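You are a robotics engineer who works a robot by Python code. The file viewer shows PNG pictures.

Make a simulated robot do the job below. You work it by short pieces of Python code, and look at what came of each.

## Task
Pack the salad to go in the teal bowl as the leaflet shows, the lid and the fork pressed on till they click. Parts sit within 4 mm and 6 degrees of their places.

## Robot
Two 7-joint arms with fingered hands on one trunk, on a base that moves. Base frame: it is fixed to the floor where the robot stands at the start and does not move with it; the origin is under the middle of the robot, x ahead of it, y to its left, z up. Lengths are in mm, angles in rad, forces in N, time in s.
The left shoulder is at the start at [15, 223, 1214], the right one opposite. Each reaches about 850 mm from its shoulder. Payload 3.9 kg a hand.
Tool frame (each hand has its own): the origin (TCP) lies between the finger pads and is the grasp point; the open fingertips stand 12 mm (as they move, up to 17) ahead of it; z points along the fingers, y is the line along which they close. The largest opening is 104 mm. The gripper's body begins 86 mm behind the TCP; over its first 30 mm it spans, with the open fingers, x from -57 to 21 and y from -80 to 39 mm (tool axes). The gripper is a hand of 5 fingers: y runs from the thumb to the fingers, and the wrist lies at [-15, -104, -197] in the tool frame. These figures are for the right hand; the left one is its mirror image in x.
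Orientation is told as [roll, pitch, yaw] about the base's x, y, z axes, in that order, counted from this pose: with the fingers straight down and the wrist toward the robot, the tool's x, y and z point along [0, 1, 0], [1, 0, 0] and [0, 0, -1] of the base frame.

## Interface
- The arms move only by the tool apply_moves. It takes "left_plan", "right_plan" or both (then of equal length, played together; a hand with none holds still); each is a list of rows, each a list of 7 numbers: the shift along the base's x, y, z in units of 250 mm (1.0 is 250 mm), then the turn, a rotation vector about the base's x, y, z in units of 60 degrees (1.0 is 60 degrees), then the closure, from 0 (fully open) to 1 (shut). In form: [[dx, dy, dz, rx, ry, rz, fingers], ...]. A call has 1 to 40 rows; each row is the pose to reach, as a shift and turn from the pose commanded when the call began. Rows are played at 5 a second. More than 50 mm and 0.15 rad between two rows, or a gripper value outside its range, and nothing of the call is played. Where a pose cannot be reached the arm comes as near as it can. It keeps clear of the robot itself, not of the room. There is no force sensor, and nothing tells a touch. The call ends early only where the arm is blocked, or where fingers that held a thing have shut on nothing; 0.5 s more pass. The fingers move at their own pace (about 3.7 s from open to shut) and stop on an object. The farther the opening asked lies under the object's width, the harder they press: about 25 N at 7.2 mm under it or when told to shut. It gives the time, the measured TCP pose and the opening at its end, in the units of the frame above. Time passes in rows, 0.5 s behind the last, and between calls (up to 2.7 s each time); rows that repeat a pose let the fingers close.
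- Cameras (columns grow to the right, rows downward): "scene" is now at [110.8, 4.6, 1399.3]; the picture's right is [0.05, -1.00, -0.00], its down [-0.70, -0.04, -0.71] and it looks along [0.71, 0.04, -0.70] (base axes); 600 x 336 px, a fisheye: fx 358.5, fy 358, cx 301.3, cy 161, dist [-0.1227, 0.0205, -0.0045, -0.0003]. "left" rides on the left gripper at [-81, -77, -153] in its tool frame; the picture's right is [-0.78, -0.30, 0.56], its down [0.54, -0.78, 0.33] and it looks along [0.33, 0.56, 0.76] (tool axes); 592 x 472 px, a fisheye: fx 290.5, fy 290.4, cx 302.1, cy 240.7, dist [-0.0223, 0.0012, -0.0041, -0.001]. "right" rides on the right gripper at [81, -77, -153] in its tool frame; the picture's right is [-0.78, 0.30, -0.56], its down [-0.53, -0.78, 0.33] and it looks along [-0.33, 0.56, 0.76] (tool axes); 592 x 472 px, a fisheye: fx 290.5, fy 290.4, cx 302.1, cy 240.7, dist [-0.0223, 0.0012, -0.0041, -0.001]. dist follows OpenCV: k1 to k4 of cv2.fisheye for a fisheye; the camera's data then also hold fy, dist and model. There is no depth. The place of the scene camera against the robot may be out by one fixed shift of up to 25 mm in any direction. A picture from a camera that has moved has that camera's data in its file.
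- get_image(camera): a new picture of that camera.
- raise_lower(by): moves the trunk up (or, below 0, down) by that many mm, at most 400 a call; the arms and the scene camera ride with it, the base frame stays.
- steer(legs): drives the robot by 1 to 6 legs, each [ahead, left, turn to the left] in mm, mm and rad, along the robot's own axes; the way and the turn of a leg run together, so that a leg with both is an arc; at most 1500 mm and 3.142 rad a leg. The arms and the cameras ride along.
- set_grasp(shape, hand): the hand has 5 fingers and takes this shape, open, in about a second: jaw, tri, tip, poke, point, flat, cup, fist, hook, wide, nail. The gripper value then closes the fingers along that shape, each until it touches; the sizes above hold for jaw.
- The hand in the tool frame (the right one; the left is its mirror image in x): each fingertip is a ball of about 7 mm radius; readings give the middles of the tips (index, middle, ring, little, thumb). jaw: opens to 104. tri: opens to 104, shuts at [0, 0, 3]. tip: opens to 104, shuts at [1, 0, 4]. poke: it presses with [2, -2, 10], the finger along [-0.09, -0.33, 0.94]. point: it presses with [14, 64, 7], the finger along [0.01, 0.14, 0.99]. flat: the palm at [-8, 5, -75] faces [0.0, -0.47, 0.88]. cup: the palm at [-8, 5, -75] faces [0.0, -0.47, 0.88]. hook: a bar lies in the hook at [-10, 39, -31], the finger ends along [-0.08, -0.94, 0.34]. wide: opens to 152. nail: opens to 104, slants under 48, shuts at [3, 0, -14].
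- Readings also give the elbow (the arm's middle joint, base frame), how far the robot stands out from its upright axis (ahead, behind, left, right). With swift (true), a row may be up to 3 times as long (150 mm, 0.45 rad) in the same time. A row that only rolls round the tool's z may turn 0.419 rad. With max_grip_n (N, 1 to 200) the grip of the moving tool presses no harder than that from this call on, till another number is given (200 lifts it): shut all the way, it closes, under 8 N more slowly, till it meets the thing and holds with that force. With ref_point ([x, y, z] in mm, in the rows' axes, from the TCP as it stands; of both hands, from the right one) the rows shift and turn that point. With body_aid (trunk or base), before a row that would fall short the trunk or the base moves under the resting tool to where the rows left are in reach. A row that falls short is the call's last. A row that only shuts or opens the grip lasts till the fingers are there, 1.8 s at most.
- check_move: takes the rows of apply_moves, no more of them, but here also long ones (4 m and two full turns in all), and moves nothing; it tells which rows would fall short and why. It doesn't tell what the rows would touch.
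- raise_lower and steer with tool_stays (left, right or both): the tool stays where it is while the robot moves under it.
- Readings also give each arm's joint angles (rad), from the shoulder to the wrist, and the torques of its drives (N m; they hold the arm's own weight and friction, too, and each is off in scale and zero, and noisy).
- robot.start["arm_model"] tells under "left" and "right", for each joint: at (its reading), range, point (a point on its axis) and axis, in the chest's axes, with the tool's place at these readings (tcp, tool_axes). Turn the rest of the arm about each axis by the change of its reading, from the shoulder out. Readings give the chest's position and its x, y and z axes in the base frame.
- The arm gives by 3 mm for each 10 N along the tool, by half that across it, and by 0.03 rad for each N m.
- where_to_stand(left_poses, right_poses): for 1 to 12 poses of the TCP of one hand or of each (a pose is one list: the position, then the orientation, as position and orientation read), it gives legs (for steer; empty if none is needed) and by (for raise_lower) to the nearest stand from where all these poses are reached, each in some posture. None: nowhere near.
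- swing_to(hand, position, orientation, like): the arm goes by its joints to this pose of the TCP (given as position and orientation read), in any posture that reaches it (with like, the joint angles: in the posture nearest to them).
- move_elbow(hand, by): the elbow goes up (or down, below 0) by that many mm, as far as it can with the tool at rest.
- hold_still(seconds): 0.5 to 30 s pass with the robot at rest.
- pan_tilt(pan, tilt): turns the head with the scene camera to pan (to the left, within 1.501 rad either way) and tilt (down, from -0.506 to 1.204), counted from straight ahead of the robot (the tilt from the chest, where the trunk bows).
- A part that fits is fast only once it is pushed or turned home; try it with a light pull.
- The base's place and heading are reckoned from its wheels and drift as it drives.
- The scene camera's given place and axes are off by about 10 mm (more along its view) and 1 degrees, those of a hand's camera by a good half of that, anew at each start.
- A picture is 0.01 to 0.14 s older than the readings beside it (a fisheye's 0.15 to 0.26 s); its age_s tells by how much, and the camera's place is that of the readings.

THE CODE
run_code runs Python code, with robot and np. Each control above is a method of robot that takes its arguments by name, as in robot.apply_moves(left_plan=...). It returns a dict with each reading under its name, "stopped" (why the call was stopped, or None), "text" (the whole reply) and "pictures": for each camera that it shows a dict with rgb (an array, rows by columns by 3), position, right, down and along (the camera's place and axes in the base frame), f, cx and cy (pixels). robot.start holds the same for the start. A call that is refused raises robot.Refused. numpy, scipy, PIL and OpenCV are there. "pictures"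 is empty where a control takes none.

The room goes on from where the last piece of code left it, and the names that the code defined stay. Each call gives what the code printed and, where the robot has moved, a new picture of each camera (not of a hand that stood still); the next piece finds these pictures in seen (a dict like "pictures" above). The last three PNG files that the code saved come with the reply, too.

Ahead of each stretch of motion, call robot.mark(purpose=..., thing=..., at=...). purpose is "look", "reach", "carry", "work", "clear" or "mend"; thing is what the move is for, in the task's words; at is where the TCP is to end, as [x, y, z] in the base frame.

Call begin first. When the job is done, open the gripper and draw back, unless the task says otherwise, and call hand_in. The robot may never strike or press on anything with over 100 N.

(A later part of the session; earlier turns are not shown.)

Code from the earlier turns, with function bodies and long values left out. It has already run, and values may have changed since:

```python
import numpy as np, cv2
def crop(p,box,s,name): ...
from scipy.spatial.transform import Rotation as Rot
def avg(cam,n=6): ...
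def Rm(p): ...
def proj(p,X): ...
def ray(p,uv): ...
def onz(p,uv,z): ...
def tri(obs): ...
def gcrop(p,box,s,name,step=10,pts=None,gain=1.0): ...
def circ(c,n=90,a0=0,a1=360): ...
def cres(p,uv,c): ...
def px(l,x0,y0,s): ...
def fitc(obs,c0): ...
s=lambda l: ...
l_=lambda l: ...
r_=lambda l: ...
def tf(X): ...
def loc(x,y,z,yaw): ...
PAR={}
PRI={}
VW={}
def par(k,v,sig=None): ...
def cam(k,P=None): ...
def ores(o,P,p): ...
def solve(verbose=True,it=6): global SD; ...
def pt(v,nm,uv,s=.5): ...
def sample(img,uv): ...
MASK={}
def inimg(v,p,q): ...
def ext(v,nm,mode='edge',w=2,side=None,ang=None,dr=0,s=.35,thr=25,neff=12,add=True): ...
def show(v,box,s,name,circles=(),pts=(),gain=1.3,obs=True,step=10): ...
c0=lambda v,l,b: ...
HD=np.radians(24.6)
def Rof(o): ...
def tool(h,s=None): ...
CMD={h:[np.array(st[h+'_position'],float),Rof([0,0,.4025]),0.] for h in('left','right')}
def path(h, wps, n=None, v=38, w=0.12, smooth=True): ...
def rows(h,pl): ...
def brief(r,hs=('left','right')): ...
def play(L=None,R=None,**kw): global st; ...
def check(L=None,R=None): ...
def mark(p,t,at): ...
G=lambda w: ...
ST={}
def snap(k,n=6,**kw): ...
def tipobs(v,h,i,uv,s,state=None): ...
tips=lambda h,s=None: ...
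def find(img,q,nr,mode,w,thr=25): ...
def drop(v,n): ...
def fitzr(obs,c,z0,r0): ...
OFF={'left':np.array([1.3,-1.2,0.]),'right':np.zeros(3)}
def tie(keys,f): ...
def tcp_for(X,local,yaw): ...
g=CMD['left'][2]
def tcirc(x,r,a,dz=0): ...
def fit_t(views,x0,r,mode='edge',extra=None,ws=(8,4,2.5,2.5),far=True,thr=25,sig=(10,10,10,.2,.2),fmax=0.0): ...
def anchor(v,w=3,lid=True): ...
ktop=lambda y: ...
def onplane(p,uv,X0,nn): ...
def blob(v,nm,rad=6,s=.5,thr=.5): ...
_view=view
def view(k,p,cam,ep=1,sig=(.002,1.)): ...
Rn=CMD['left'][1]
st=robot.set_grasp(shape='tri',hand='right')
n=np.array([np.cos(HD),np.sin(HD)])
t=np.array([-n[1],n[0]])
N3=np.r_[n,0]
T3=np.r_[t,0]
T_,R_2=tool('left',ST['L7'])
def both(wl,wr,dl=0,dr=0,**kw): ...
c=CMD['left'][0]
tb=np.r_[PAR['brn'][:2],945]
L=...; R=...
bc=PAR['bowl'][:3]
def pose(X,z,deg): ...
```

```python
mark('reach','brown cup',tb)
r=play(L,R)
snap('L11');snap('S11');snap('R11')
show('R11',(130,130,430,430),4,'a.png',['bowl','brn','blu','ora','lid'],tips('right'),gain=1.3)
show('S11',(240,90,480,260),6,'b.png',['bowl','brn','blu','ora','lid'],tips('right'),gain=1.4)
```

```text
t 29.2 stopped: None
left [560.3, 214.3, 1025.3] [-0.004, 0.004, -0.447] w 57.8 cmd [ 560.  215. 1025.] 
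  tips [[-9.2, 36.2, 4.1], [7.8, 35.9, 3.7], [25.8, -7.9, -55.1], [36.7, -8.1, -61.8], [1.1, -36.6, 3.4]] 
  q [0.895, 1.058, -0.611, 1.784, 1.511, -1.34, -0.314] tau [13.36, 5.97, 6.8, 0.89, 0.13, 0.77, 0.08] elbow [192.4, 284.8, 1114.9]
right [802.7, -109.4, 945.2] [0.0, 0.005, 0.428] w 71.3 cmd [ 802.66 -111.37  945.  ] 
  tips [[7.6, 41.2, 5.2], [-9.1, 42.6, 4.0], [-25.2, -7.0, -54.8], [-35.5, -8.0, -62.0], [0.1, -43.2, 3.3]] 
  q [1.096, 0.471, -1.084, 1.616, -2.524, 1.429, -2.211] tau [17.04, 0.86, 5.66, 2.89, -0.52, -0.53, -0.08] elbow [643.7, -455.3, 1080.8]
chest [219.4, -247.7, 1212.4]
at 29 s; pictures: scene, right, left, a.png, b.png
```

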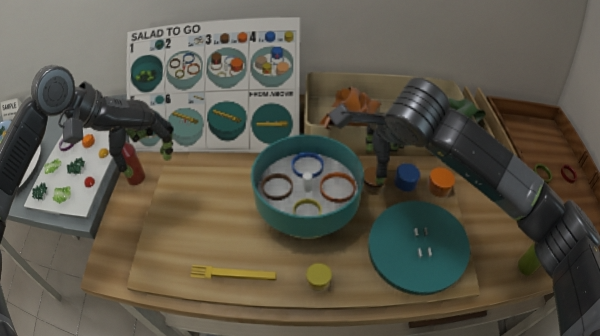

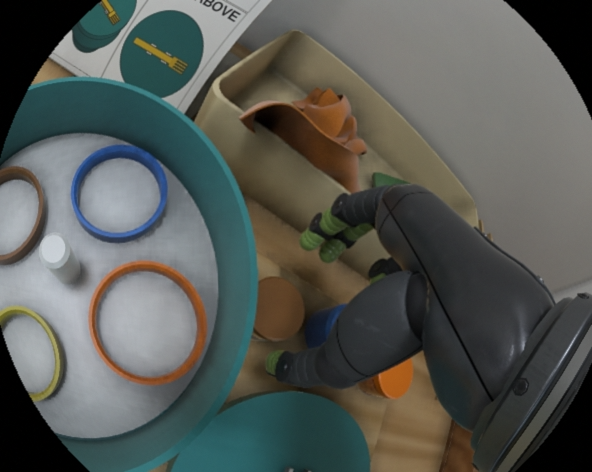

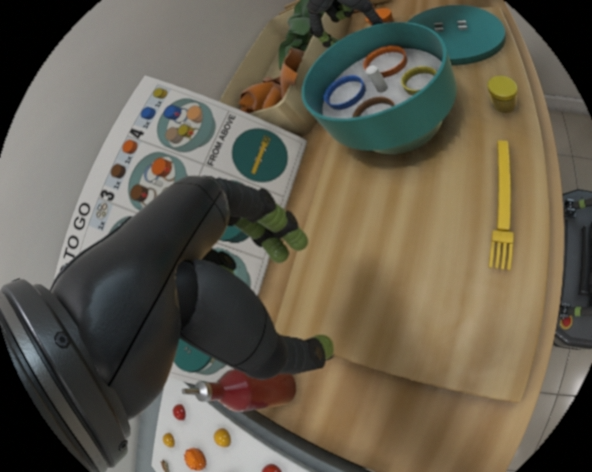

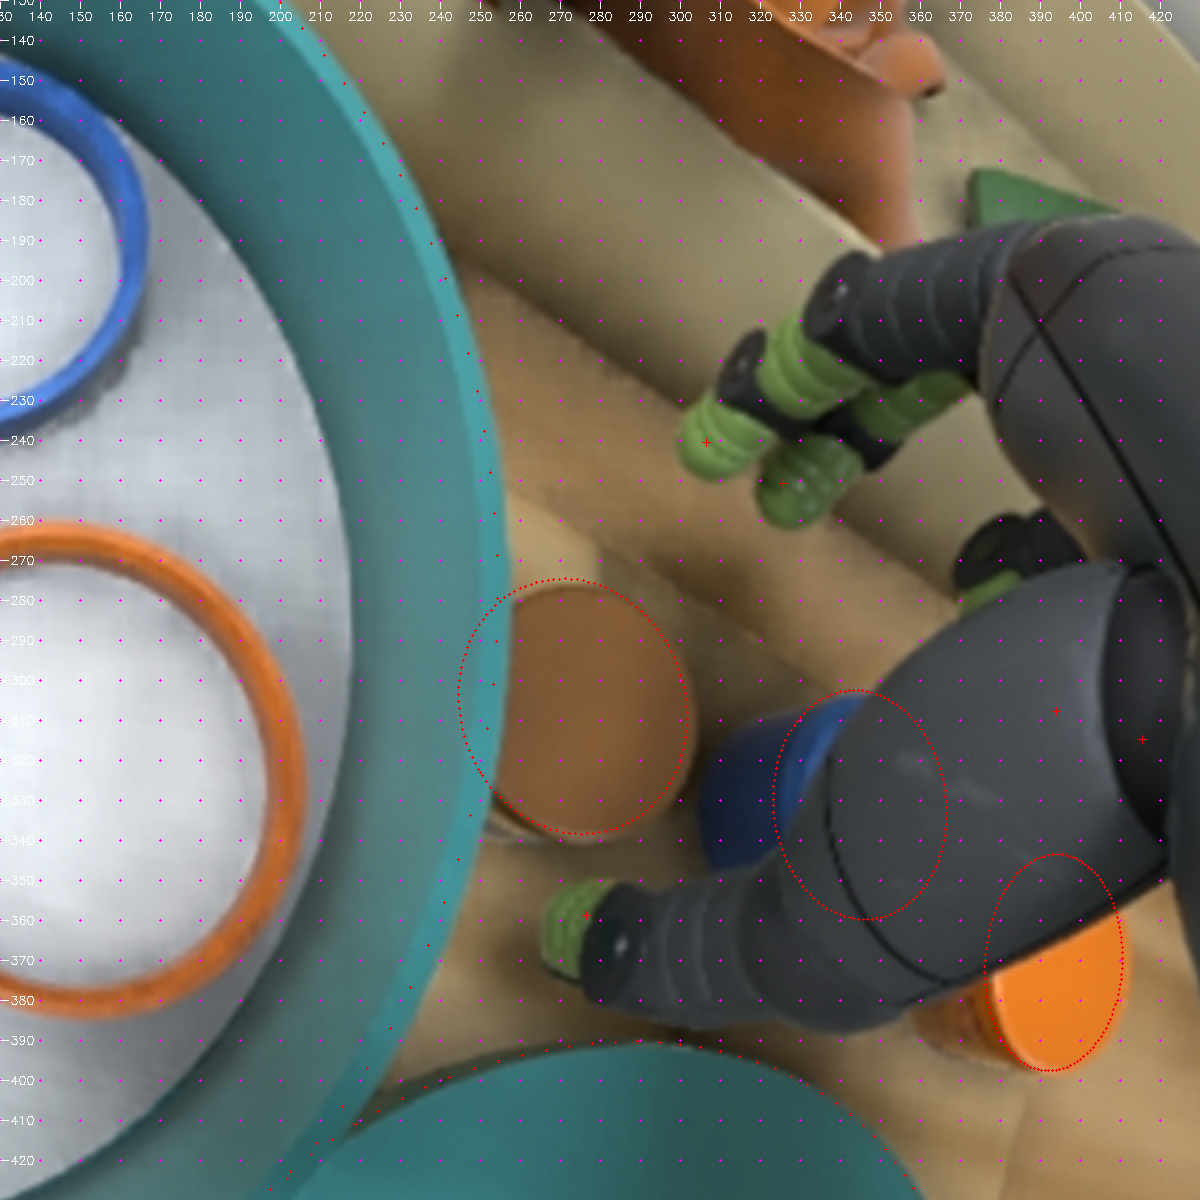

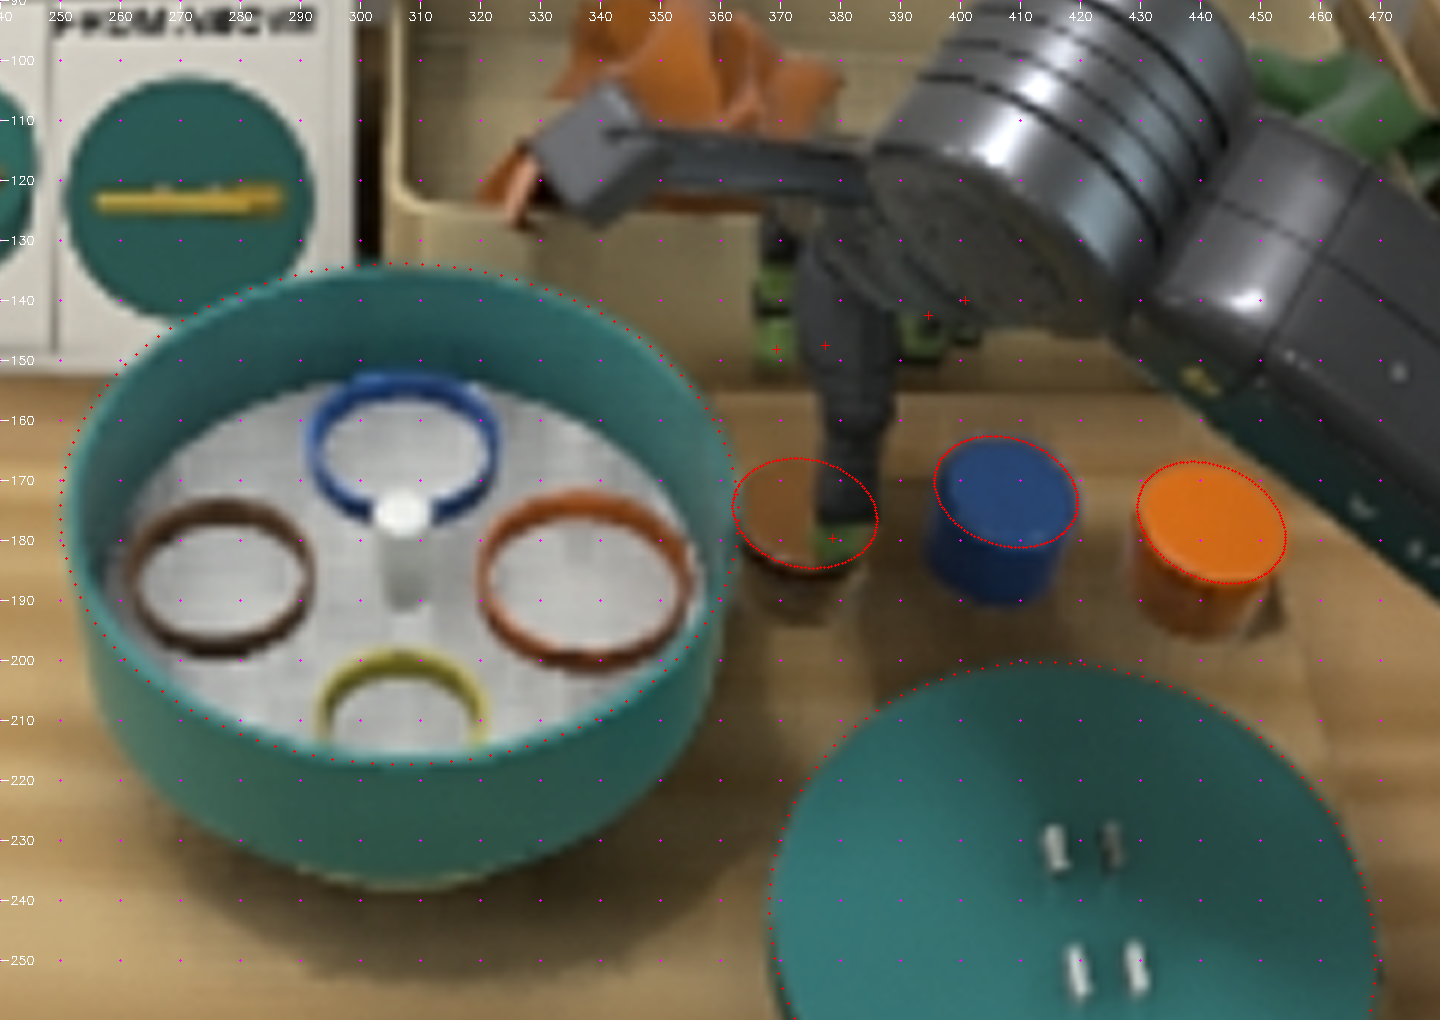

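```python
b=(130,130,4)
for i,q in((0,(713,441)),(1,(792,493)),(4,(588,920))): tipobs('R11','right',i,px(q,*b),2.)
for i,q in((0,(775,347)),(4,(835,540))): tipobs('S11','right',i,px(q,240,90,6),1.)
mR=[[(592,280),(430,180),(340,190),(296,238),(318,264),(360,275),(325,342),(262,350),(262,378),(340,392),(415,358),(430,400),(470,440),(470,472),(592,472)]]
MASK['R11']=mR; MASK['L11']=[[(300,0),(300,50),(390,25),(390,0)]]
for rep,w in enumerate((6,3)):
    ext('R11','bowl','teal',side='far',w=w); ext('R11','lid','teal',side='far',w=w); ext('R11','brn',ang=[(200,20)],thr=10,w=3,neff=6); ext('R11','ora',w=3,neff=4)
    anchor('S11'); anchor('L11',lid=False); anchor('L10',w=w)
    for v,ks in(('S11','yel blu ora'),('L11','yel'),('L10','yel blu ora')):
        for k in ks.split(): ext(v,k,neff=6,w=3)
    solve(['cS','cL','cR','bowl','lid','brn','blu','ora','yel','vR11','vL10','vL9'] if rep else False)
bc=PAR['bowl'][:3]
show('R11',(0,120,260,450),4,'a.png',['bowl',[bc[0],bc[1],934,88.7]],gain=1.2)
```

```text
cS [ -8.25   2.24   5.42  -9.37  -2.77 -17.78] +- [1.38 1.82 1.59 1.16 0.94 1.12]
cL [-9.8  -5.68 -4.64  1.26  1.75  5.35] +- [1.24 1.2  1.53 0.53 0.52 0.93]
cR [-2.86  1.47  0.07 -0.18 -0.73  4.79] +- [1.95 1.79 1.88 0.98 0.89 1.13]
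bowl [693.9  -16.7  981.12  93.71] +- [0.64 0.44 0.94 0.19]
lid [ 700.16 -241.84  889.23   98.78] +- [0.85 0.63 1.09 0.22]
brn [ 801.41 -111.78  908.94   24.02] +- [0.87 0.54 1.1  0.14]
blu [ 841.61 -172.14  907.69   25.39] +- [0.98 0.62 1.08 0.1 ]
ora [ 858.4  -245.03  909.17   27.89] +- [1.06 0.72 1.08 0.11]
yel [563.28 -98.83 909.42  19.88] +- [0.6  0.51 1.05 0.07]
vR11 [-0.04 -0.87  0.17 -0.58 -0.29  0.04] +- [1.64 1.58 1.38 0.76 0.73 0.75]
vL10 [-1.35  0.47  1.04  0.41  0.09 -0.38] +- [1.04 1.16 0.97 0.43 0.42 0.37]
vL9 [-1.07  0.43  0.17 -0.33 -1.42 -2.33] +- [1.05 1.18 0.98 0.44 0.42 0.37]
at 29 s; pictures: a.png
```

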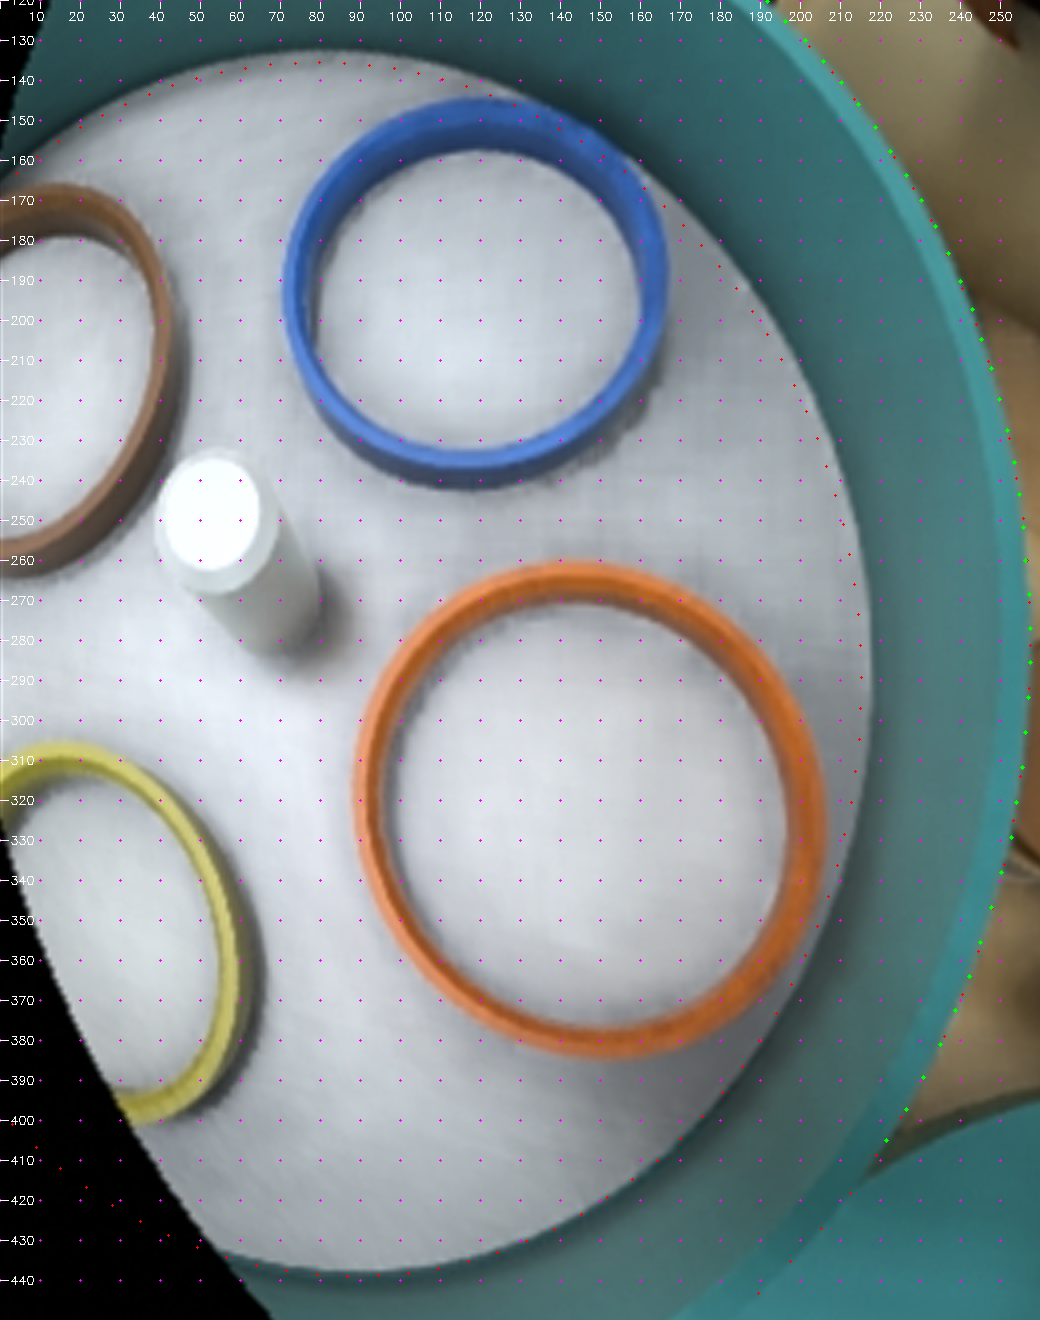

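```python
_find3=find
def find(img,q,nr,mode,w,thr=25):
    if mode in('satf','satr'):
        f=img.astype(float); c=(f.max(2)-f.min(2))/(f.max(2)+20)*200
        return _find3(np.stack([c]*3,-1),q,nr,'fall' if mode=='satf' else 'rise',w,thr)
    return _find3(img,q,nr,mode,w,thr)
par('tray3',[bc[0]+1,bc[1],934.5,88.8]); par('knob3',[bc[0]+1,bc[1],967.5])
tie(['tray','tray3'],lambda P:(P['tray'][3:]-P['tray3'][3:])/.2); tie(['knob3','tray3'],lambda P:(P['knob3'][:2]-P['tray3'][:2])/.3)
pt('R11','knob3',px((214,514),0,120,4),.7); pt('S11','knob3',px((402,511),240,90,6),.5)
ext('R11','tray3','fall',w=5); ext('L10','tray3','fall',side='far',w=3,ang=[(70,190),(240,280)]); solve(False)
RG=dict(O=(-90,31),B=(0,28.5),N=(90,27),Y=(180,23))
for k,(a,r_) in RG.items():
    a=HD+np.radians(a); par('t'+k,[PAR['tray3'][0]+52.7*np.cos(a),PAR['tray3'][1]+52.7*np.sin(a),PAR['tray3'][2]+6,r_])
for k in 'BNY': tie(['tO','t'+k],lambda P,k=k:(P['tO'][2]-P['t'+k][2])/.3)
for w in(4,2.5):
    for k,vs in dict(O='R11 L10 S11',B='R11 S11 L11',N='R11 L10 S11',Y='R11 L10 S11').items():
        for v in vs.split(): ext(v,'t'+k,'satf',side='far',w=w if v[0]!='S' else 2,neff=6,s=.5,thr=15)
    solve(['bowl','tray3','knob3','tO','tB','tN','tY'] if w<3 else False)
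for k in RG:
    d=PAR['t'+k]-PAR['tray3']; print(k,np.hypot(*d[:2]),np.degrees(np.arctan2(d[1],d[0])-HD))
show('R11',(0,120,260,450),4,'a.png',['tray3','tO','tB','tN','tY']+[PAR['t'+k]-[0,0,0,2.3] for k in RG],gain=1.2,obs=False,step=0)
```

```text
bowl [693.93 -16.68 981.02  93.72] +- [0.64 0.44 0.93 0.19]
tray3 [695.61 -16.27 934.97  88.89] +- [0.66 0.45 1.06 0.23]
knob3 [695.8  -16.13 969.79] +- [0.68 0.52 1.31]
tO [718.09 -64.38 944.53  31.56] +- [0.71 0.46 1.03 0.15]
tB [744.07   6.24 944.48  29.43] +- [0.74 0.52 1.05 0.2 ]
tN [673.39  32.2  944.38  27.38] +- [0.66 0.67 1.06 0.35]
tY [647.56 -38.43 944.56  23.61] +- [0.65 0.46 1.05 0.13]
O 53.10039204963038 -89.54497665991808
B 53.43642416950246 0.31594955517715395
N 53.320606809016724 90.02568925028314
Y 52.90802314516733 -179.8458683496835
at 29 s; pictures: a.png
```

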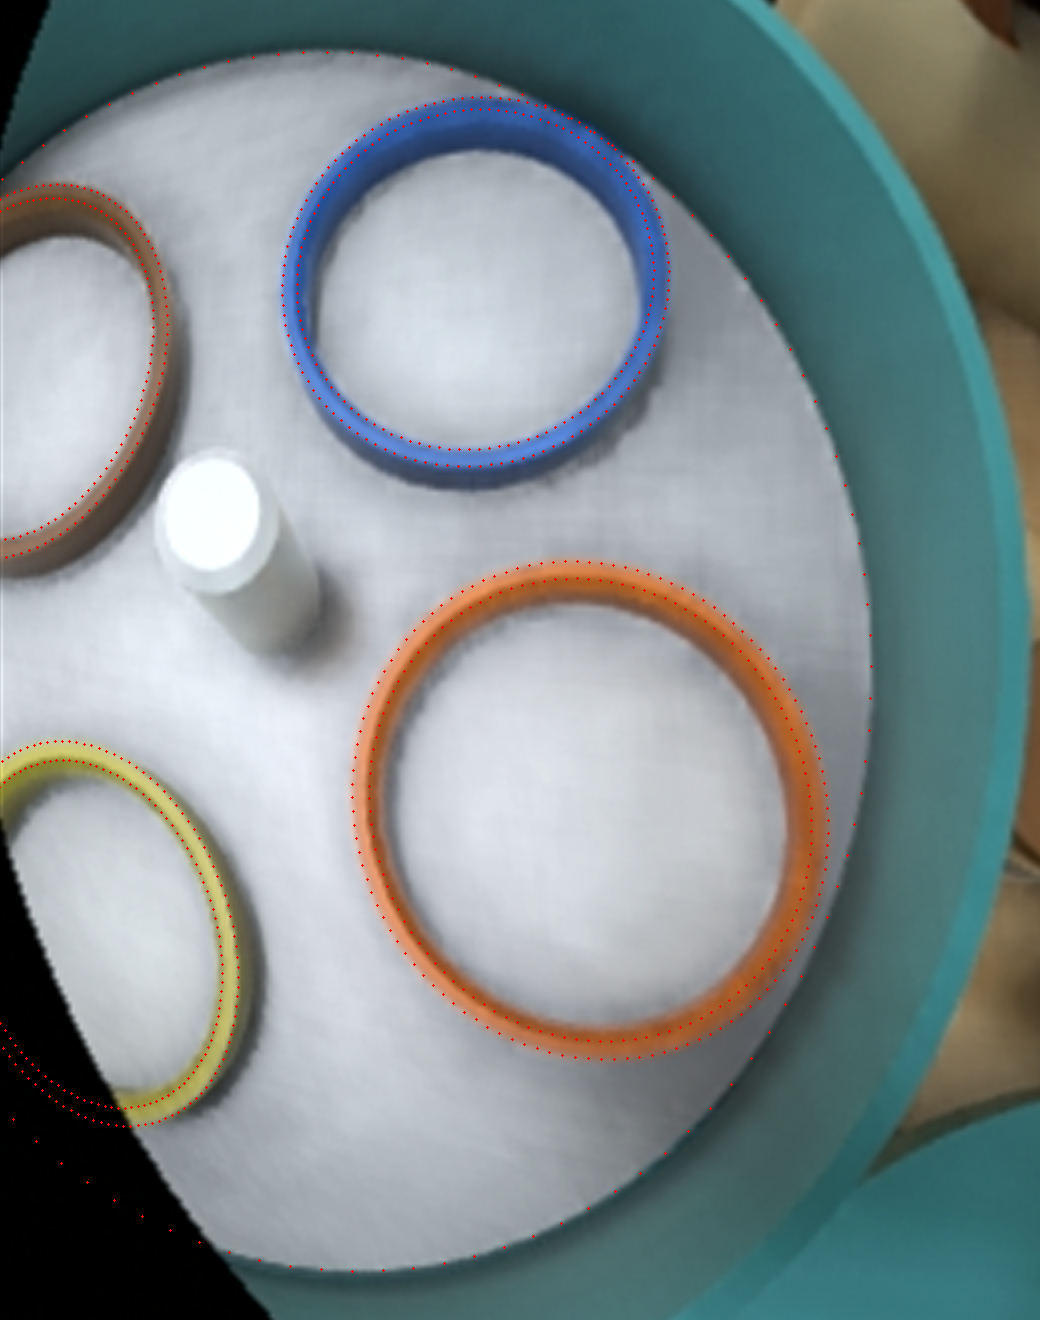

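```python
OFF['right']=np.array([0,-1.5,0.])
tg=np.r_[PAR['brn'][:2],903]; mark('reach','brown cup',tg)
pl=path('right',[(tg+OFF['right'],HD,G(62))],v=18); pl+=[(pl[-1][0],pl[-1][1],G(38))]
r=play(R=pl,max_grip_n=8)
snap('R12',4);snap('S12',4)
show('R12',(220,200,400,380),5,'a.png',['bowl','brn'],tips('right'),gain=1.3)
```

```text
t 32.1 stopped: None
right [800.2, -112.1, 904.0] [0.0, 0.005, 0.428] w 41.7 cmd [ 801.45 -113.26  903.  ] 
  tips [[9.9, 26.5, 4.6], [-8.4, 28.1, 4.8], [-24.8, -6.6, -60.9], [-35.9, -8.0, -67.4], [-0.3, -30.0, 2.6]] 
  q [1.023, 0.469, -1.103, 1.595, -2.587, 1.36, -2.197] tau [16.7, 0.5, 5.42, 2.97, -0.6, -0.44, -0.03] elbow [631.9, -459.2, 1060.1]
chest [219.4, -247.7, 1212.4]
at 32 s; pictures: scene, right, a.png
```

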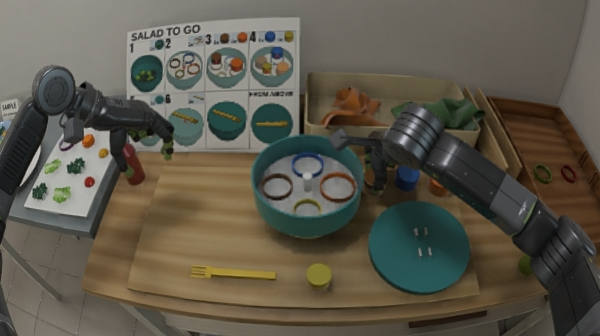

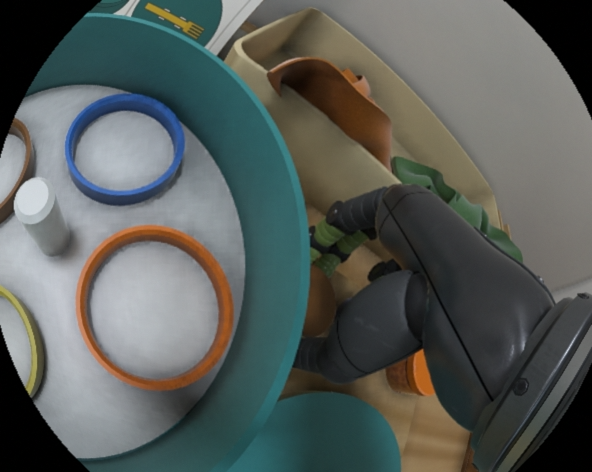

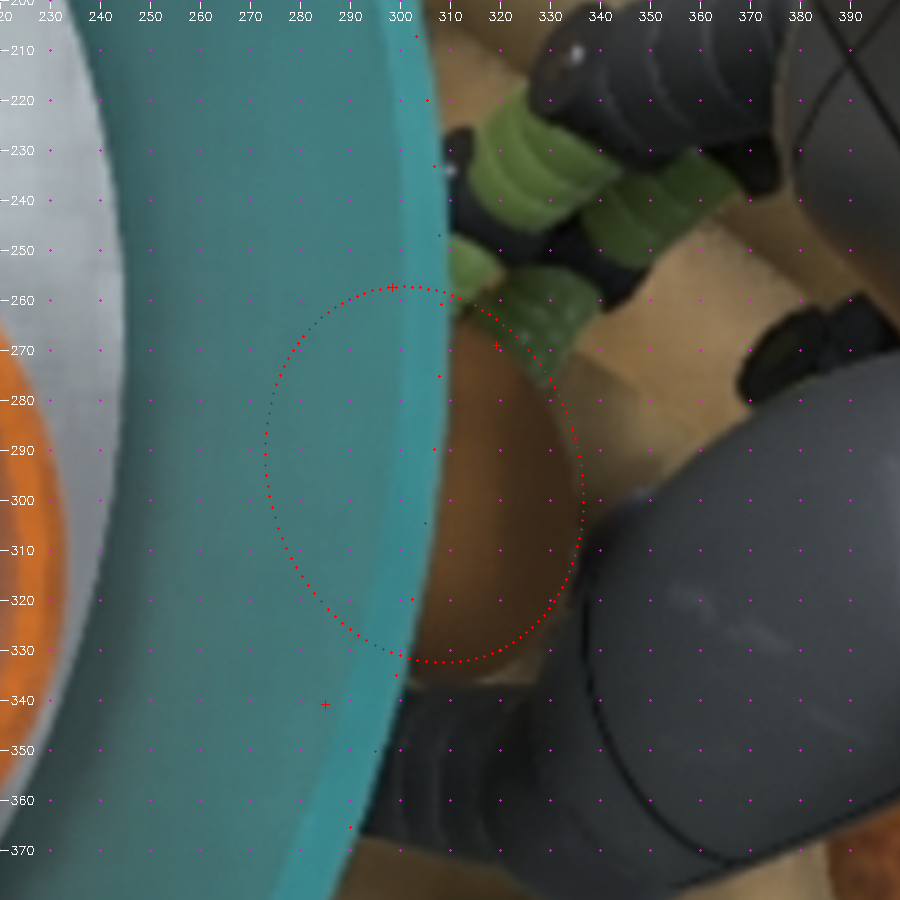

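```python
def carry(h,tg,Rn,zc=1036,v=32):
    c=CMD[h][0]; g=CMD[h][2]; e=tg+OFF[h]
    if not isinstance(Rn,Rot): Rn=Rof([0,0,Rn])
    return [(np.r_[c[:2],zc],CMD[h][1],g),(np.r_[e[:2],zc],Rn,g),(e,Rn,g,20)]
tg=tcp_for(np.r_[PAR['tN'][:2],981],[0,-2,0],HD); mark('carry','brown cup',tg-[0,0,19])
pl=path('right',carry('right',tg,HD),v=34)
print(np.array([[np.hypot(*(p[0]-bc)[:2])-94-24,p[0][2]-28-981] for p in pl]).T)
r=play(R=pl)
snap('R13');snap('S13');snap('L13')
show('R13',(210,210,380,380),6,'a.png',['bowl','tN'],tips('right'),gain=1.5)
show('L13',(300,20,470,160),6,'b.png',['bowl','tN'],tips('right'),gain=1.5)
show('S13',(230,110,380,240),6,'c.png',['bowl','tN'],tips('right'),gain=1.5)
```

```text
[[  26.54   26.54   26.54   24.17   10.46  -15.56  -48.57  -80.24 -100.39  -84.29  -69.82  -66.27  -66.27  -66.27]
 [ -92.5   -65.49  -31.73   -0.36   19.57   27.     27.     27.     27.     23.85   13.46   -4.17  -20.06  -28.  ]]
t 35.5 stopped: None
right [672.3, 35.1, 982.2] [0.0, 0.005, 0.428] w 41.7 cmd [675.21  31.53 981.  ] 
  tips [[7.8, 26.3, 4.1], [-8.4, 28.1, 4.8], [-24.9, -4.9, -65.0], [-36.8, -5.8, -69.4], [-0.3, -30.0, 2.6]] 
  q [1.375, 0.087, -1.414, 1.541, -2.419, 1.569, -1.785] tau [16.99, -0.9, 5.85, 1.03, -0.78, -0.26, -0.07] elbow [641.5, -323.6, 1147.8]
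chest [218.5, -246.9, 1214.2]
at 35 s; pictures: scene, right, a.png, b.png, c.png
```

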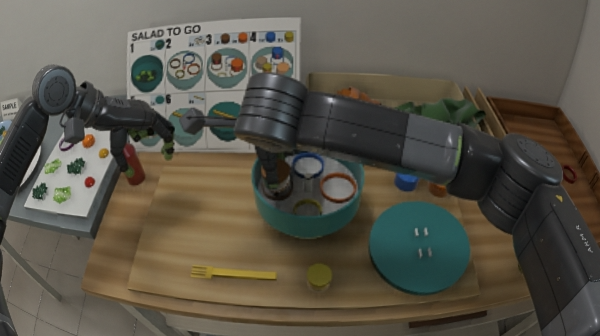

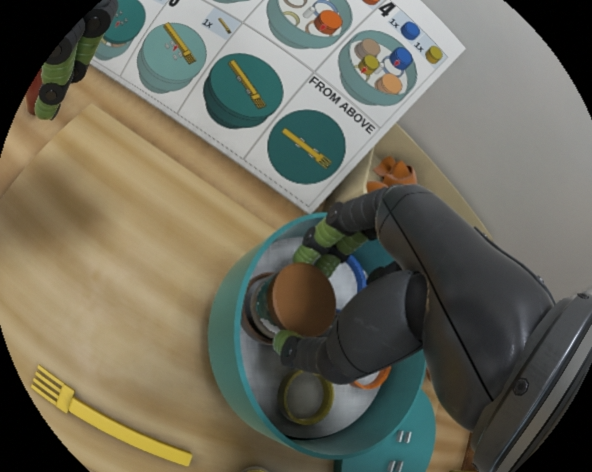

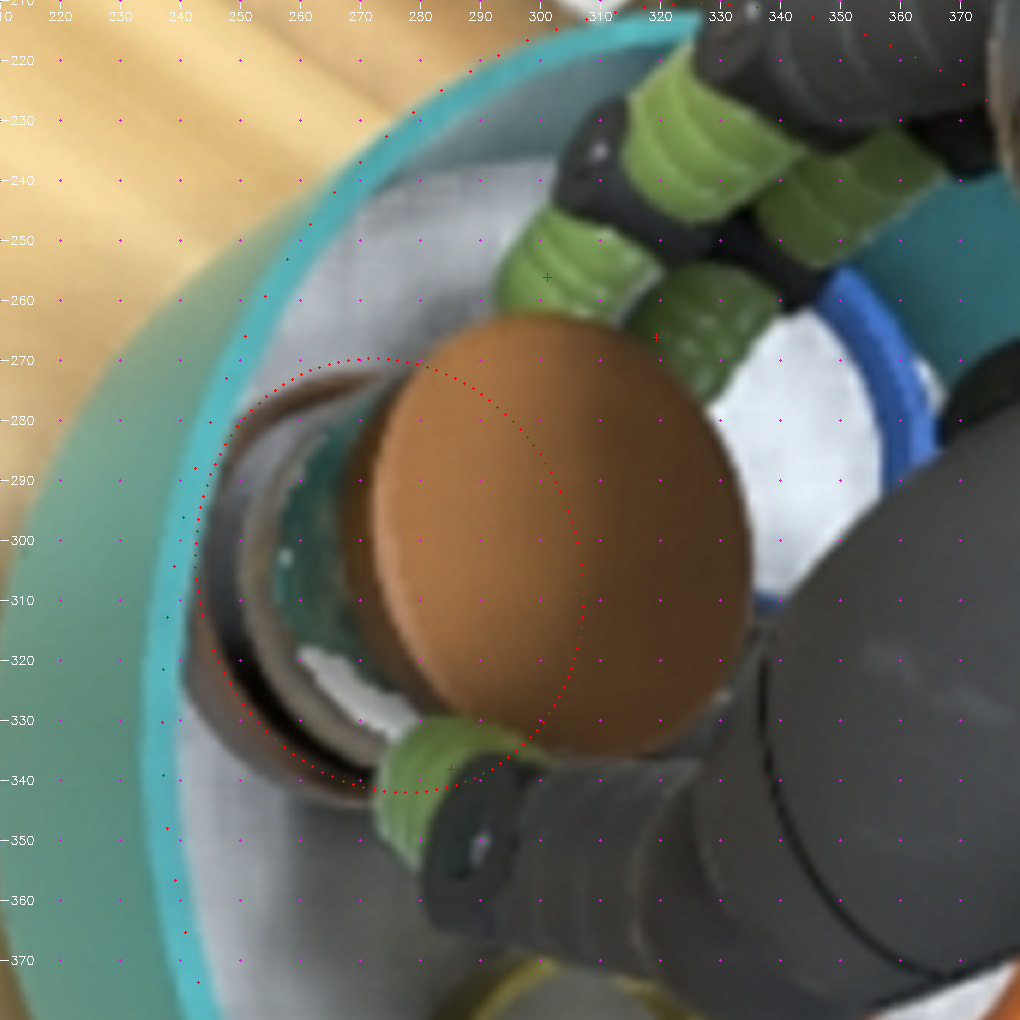

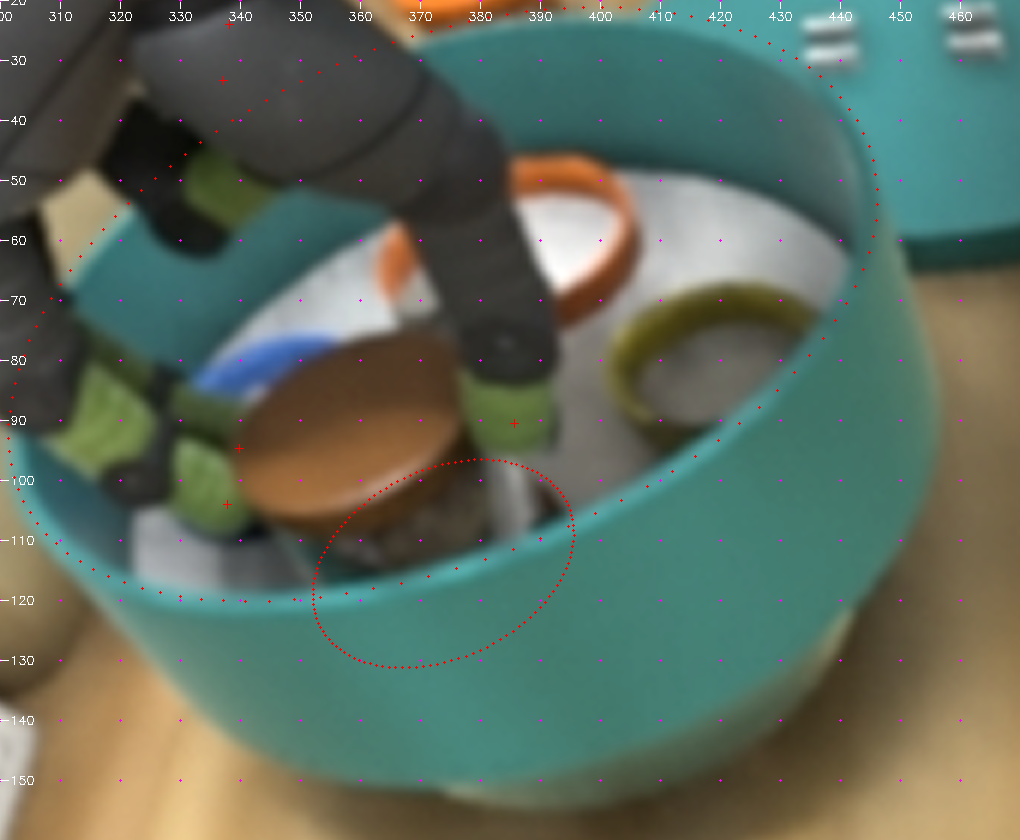

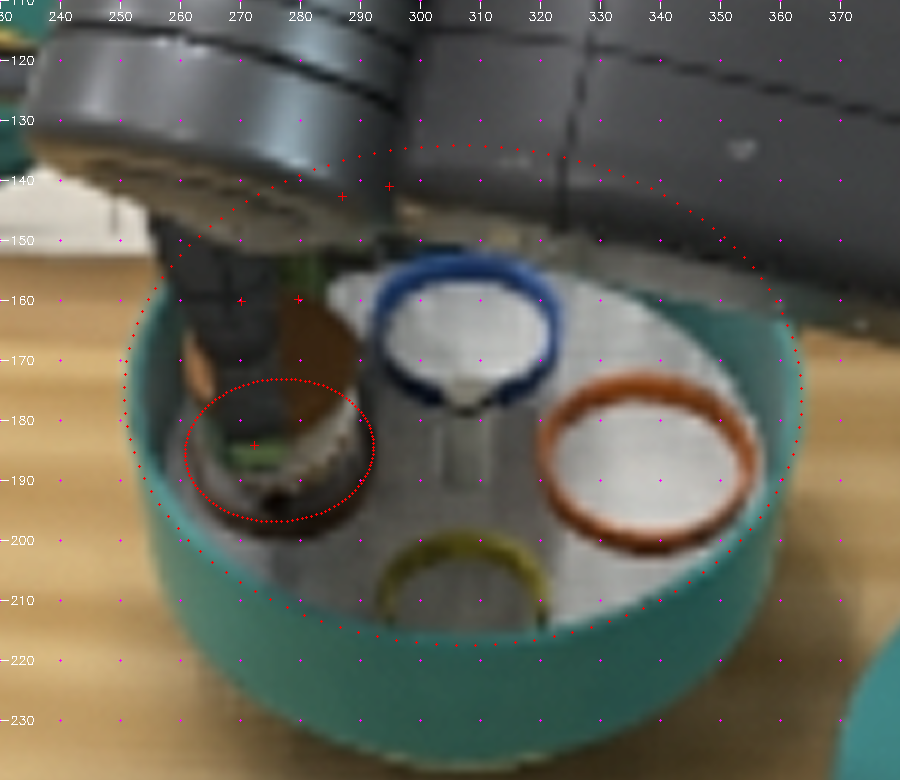

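```python
MASK['R13']=mR; MASK['L13']=[[(280,0),(280,95),(310,95),(312,65),(325,55),(385,45),(370,20),(370,0)]]; MASK['S13']=[[(230,100),(230,145),(258,160),(345,160),(600,200),(600,100)]]
MASK['R12']=mR
ext('R12','bowl','teal',side='far',w=5); ext('R12','lid','teal',side='far',w=4); ext('R12','tray3','fall',w=4)
for k in 'OB': ext('R12','t'+k,'satf',side='far',w=4,neff=6,s=.5)
pt('R13','fend',(190.5,459.5),2); pt('R13','fneck',(71,405),2)
for w in(5,2.5):
    anchor('R13',w,lid=False); anchor('L13',w-1,lid=False); anchor('S13'); ext('L13','yel',w=3,neff=6); ext('R13','tY','satf',side='far',w=3,neff=4,s=.5)
    solve(['cR','bowl','tN','vR13','vR12','vL13'] if w<3 else False)
T,Rr=tool('right')
M=dict(MASK); MASK['R13']=[[(272,330),(305,334),(330,330),(340,310),(400,400),(272,400)]]; MASK['L13']=[]
x=fit_t(['R13','L13'],list(onz(cam('R13'),(304,299),T[2]+5)[0])+[0,0],24,far=False,ws=(3,2,1.5),thr=15,sig=(10,10,2,.05,.05))
MASK.update(M)
bot=Rot.from_rotvec([x[3],x[4],0]).apply([0,0,-33])+x[:3]
print('top-ring',x[:3]-PAR['tN'][:3],'bottom-ring',bot-PAR['tN'][:3],'local',(x[:3]-T)@Rr)
show('R13',(210,210,380,380),6,'a.png',['bowl','tN',list(x[:3])+[24],list(bot)+[23]],gain=1.5,step=0)
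```

```text
cR [-2.8   2.74 -0.39 -0.03 -1.13  4.84] +- [1.67 1.48 1.6  0.74 0.68 0.99]
bowl [694.37 -16.52 980.53  93.83] +- [0.59 0.43 0.88 0.16]
tN [673.61  32.06 944.44  27.4 ] +- [0.62 0.65 0.99 0.35]
vR13 [-0.93  2.61 -0.89  1.27 -1.53 -0.84] +- [1.81 1.76 1.79 0.62 0.64 0.6 ]
vR12 [ 0.28 -0.52  0.54 -0.87  0.76  0.26] +- [1.5  1.54 1.18 0.53 0.54 0.55]
vL13 [-0.63  0.76  0.69  0.07 -1.77 -0.4 ] +- [1.53 1.55 1.38 0.6  0.54 0.61]
fit [673.39  31.93 985.83] tilt deg [ 0.34 -0.66] med px 0.19464738236321186 [113, 125]
top-ring [-0.22 -0.13 41.38] bottom-ring [0.16 0.06 8.39] local [-3.33 -0.34 -3.62]
at 35 s; pictures: a.png
```

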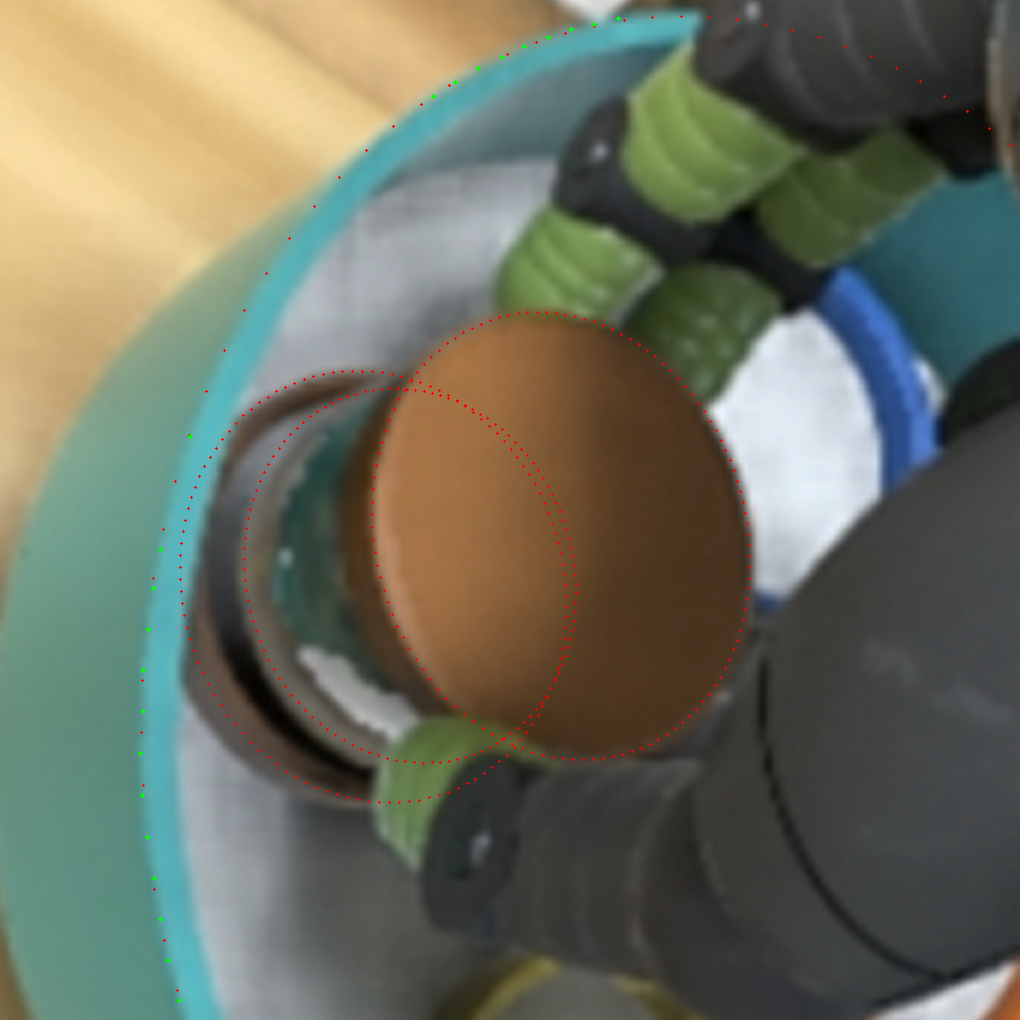

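```python
def setdown(h,dz,wopen,dxy=(0,0),Rn=None):
    c=CMD[h][0]+np.r_[dxy,0]; Rn=Rn or CMD[h][1]; g=CMD[h][2]
    pl=[(c+[0,0,-dz*f],Rn,g) for f in((.08,.2,.5,.78,.94,1) if np.hypot(*dxy)>.7 else (.2,.5,.78,.94,1))]; pl+=[(pl[-1][0],Rn,G(wopen))]
    return play(**{h[0].upper():pl})
mark('carry','brown cup',T-[0,0,18])
r=setdown('right',18,53)
snap('R14',4);snap('L14',4); MASK['R14']=mR; MASK['L14']=MASK['L13']
for w in(5,2.5):
    anchor('R14',w,lid=False); solve(False,it=3)
show('R14',(210,190,400,400),5,'a.png',['bowl','tN',list(PAR['tN'][:2])+[968,24]],gain=1.5,step=0)
```

```text
t 38.0 stopped: None
right [674.9, 31.3, 963.2] [0.0, 0.005, 0.428] w 52.4 cmd [675.21  31.53 963.  ] 
  tips [[9.3, 32.5, 4.2], [-8.8, 33.4, 3.7], [-24.7, -7.2, -57.1], [-36.9, -8.3, -63.8], [0.0, -35.0, 3.2]] 
  q [1.349, 0.093, -1.44, 1.538, -2.442, 1.541, -1.772] tau [17.3, -1.47, 5.71, 1.15, -0.74, -0.15, -0.04] elbow [639.3, -325.2, 1137.5]
chest [218.4, -246.9, 1214.2]
at 38 s; pictures: scene, right, a.png
```

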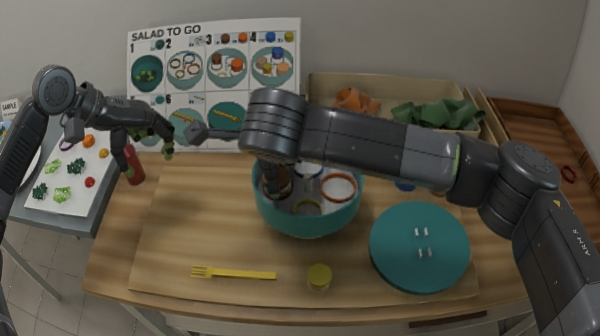

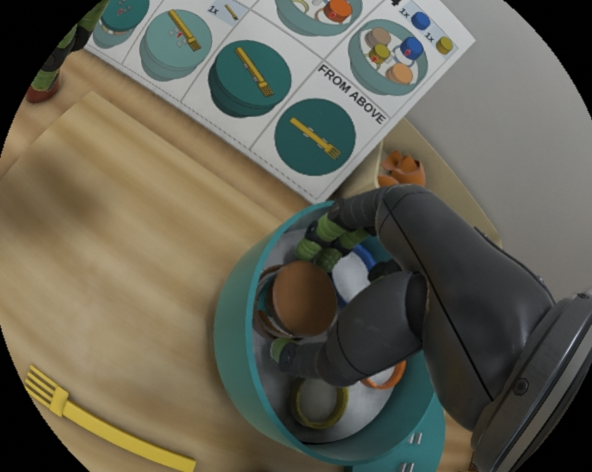

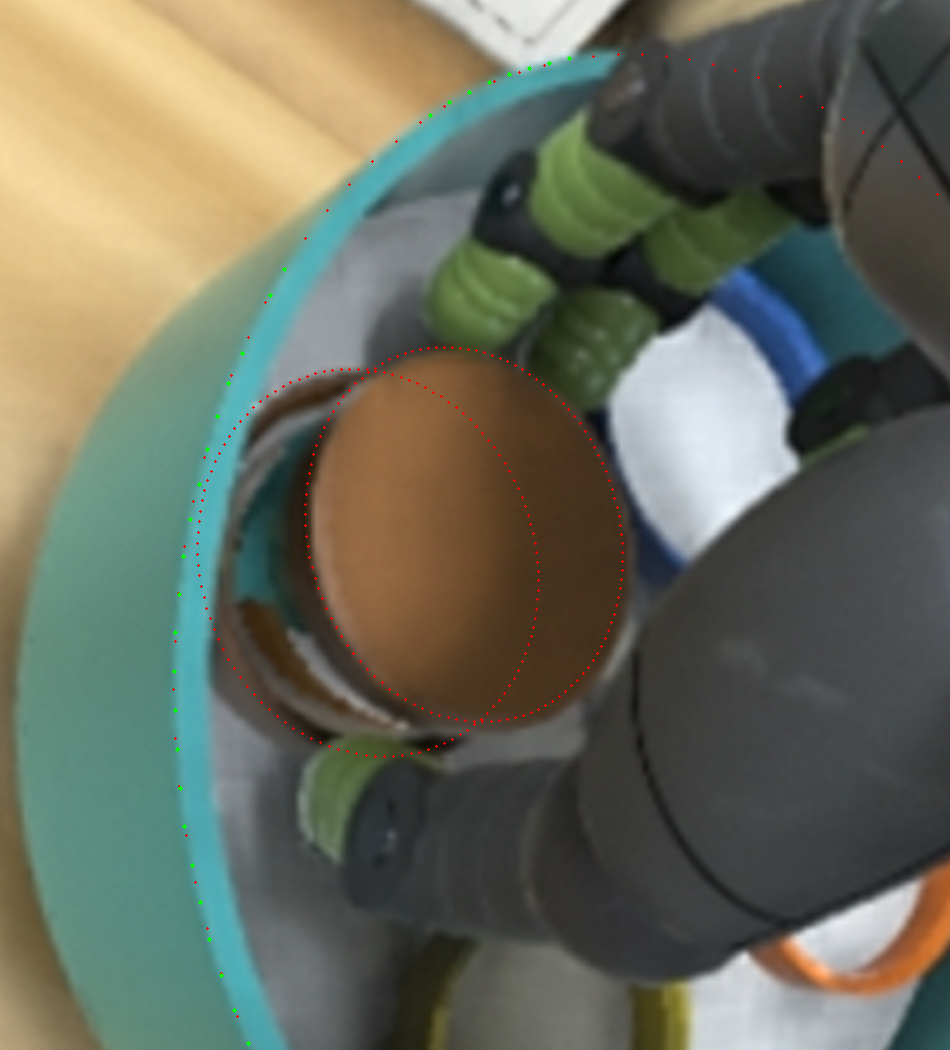

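```python
OFF['right']=np.array([0.6,-1.3,-.4])
yw=HD+np.radians(9)
tg=tcp_for(PAR['ora'],[-.5,-1.5,-5],yw); mark('reach','orange cup',tg); print(tg)
c=CMD['right'][0]; e=tg+OFF['right']
pl=path('right',[(np.r_[c[:2],1022],HD,G(53),24),(np.r_[(c[:2]*.35+e[:2]*.65),1018],yw,G(68)),(np.r_[e[:2],965],yw,G(74)),(e,yw,G(72),22)],v=36)
print(np.array([[np.hypot(*(p[0]-bc)[:2]),p[0][2]-12-981,np.hypot(*(p[0]-e)[:2])] for p in pl]).T)
r=play(R=pl)
snap('R15',4);snap('S15',4)
T,Rr=tool('right'); print((PAR['ora'][:3]-T)@Rr)
show('R15',(220,200,400,380),5,'a.png',['ora'],tips('right'),gain=1.2)
```

```text
[ 860.09 -243.86  903.71]
[[ 51.73  51.73  45.18  27.07  13.15  42.88  76.87 111.28 145.47 178.61 210.68 242.21 266.89 280.21 282.87 282.87 282.87]
 [-20.75  -2.26  16.25  26.25  27.94  27.3   26.66  26.02  23.84  16.78   4.85  -9.5  -25.34 -43.64 -64.26 -81.22 -89.69]
 [333.11 333.11 326.38 307.23 275.96 241.29 206.61 171.94 137.61 104.39  72.27  40.7   15.99   2.66   0.     0.     0.  ]]
t 41.8 stopped: None
right [860.0, -243.3, 905.0] [0.0, 0.004, 0.58] w 73.4 cmd [ 860.69 -245.16  903.31] 
  tips [[8.9, 43.6, 4.1], [-7.8, 42.6, 4.3], [-25.3, -7.2, -54.6], [-36.6, -9.1, -61.5], [-0.3, -43.8, 3.6]] 
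  q [1.169, 0.864, -1.309, 1.597, -2.213, 0.976, -2.491] tau [15.34, 2.41, 6.22, 1.43, -0.47, -0.64, 0.01] elbow [630.3, -573.0, 1126.8]
chest [219.4, -248.3, 1213.0]
[-1.03 -1.74 -3.7 ]
at 42 s; pictures: scene, right, a.png
```

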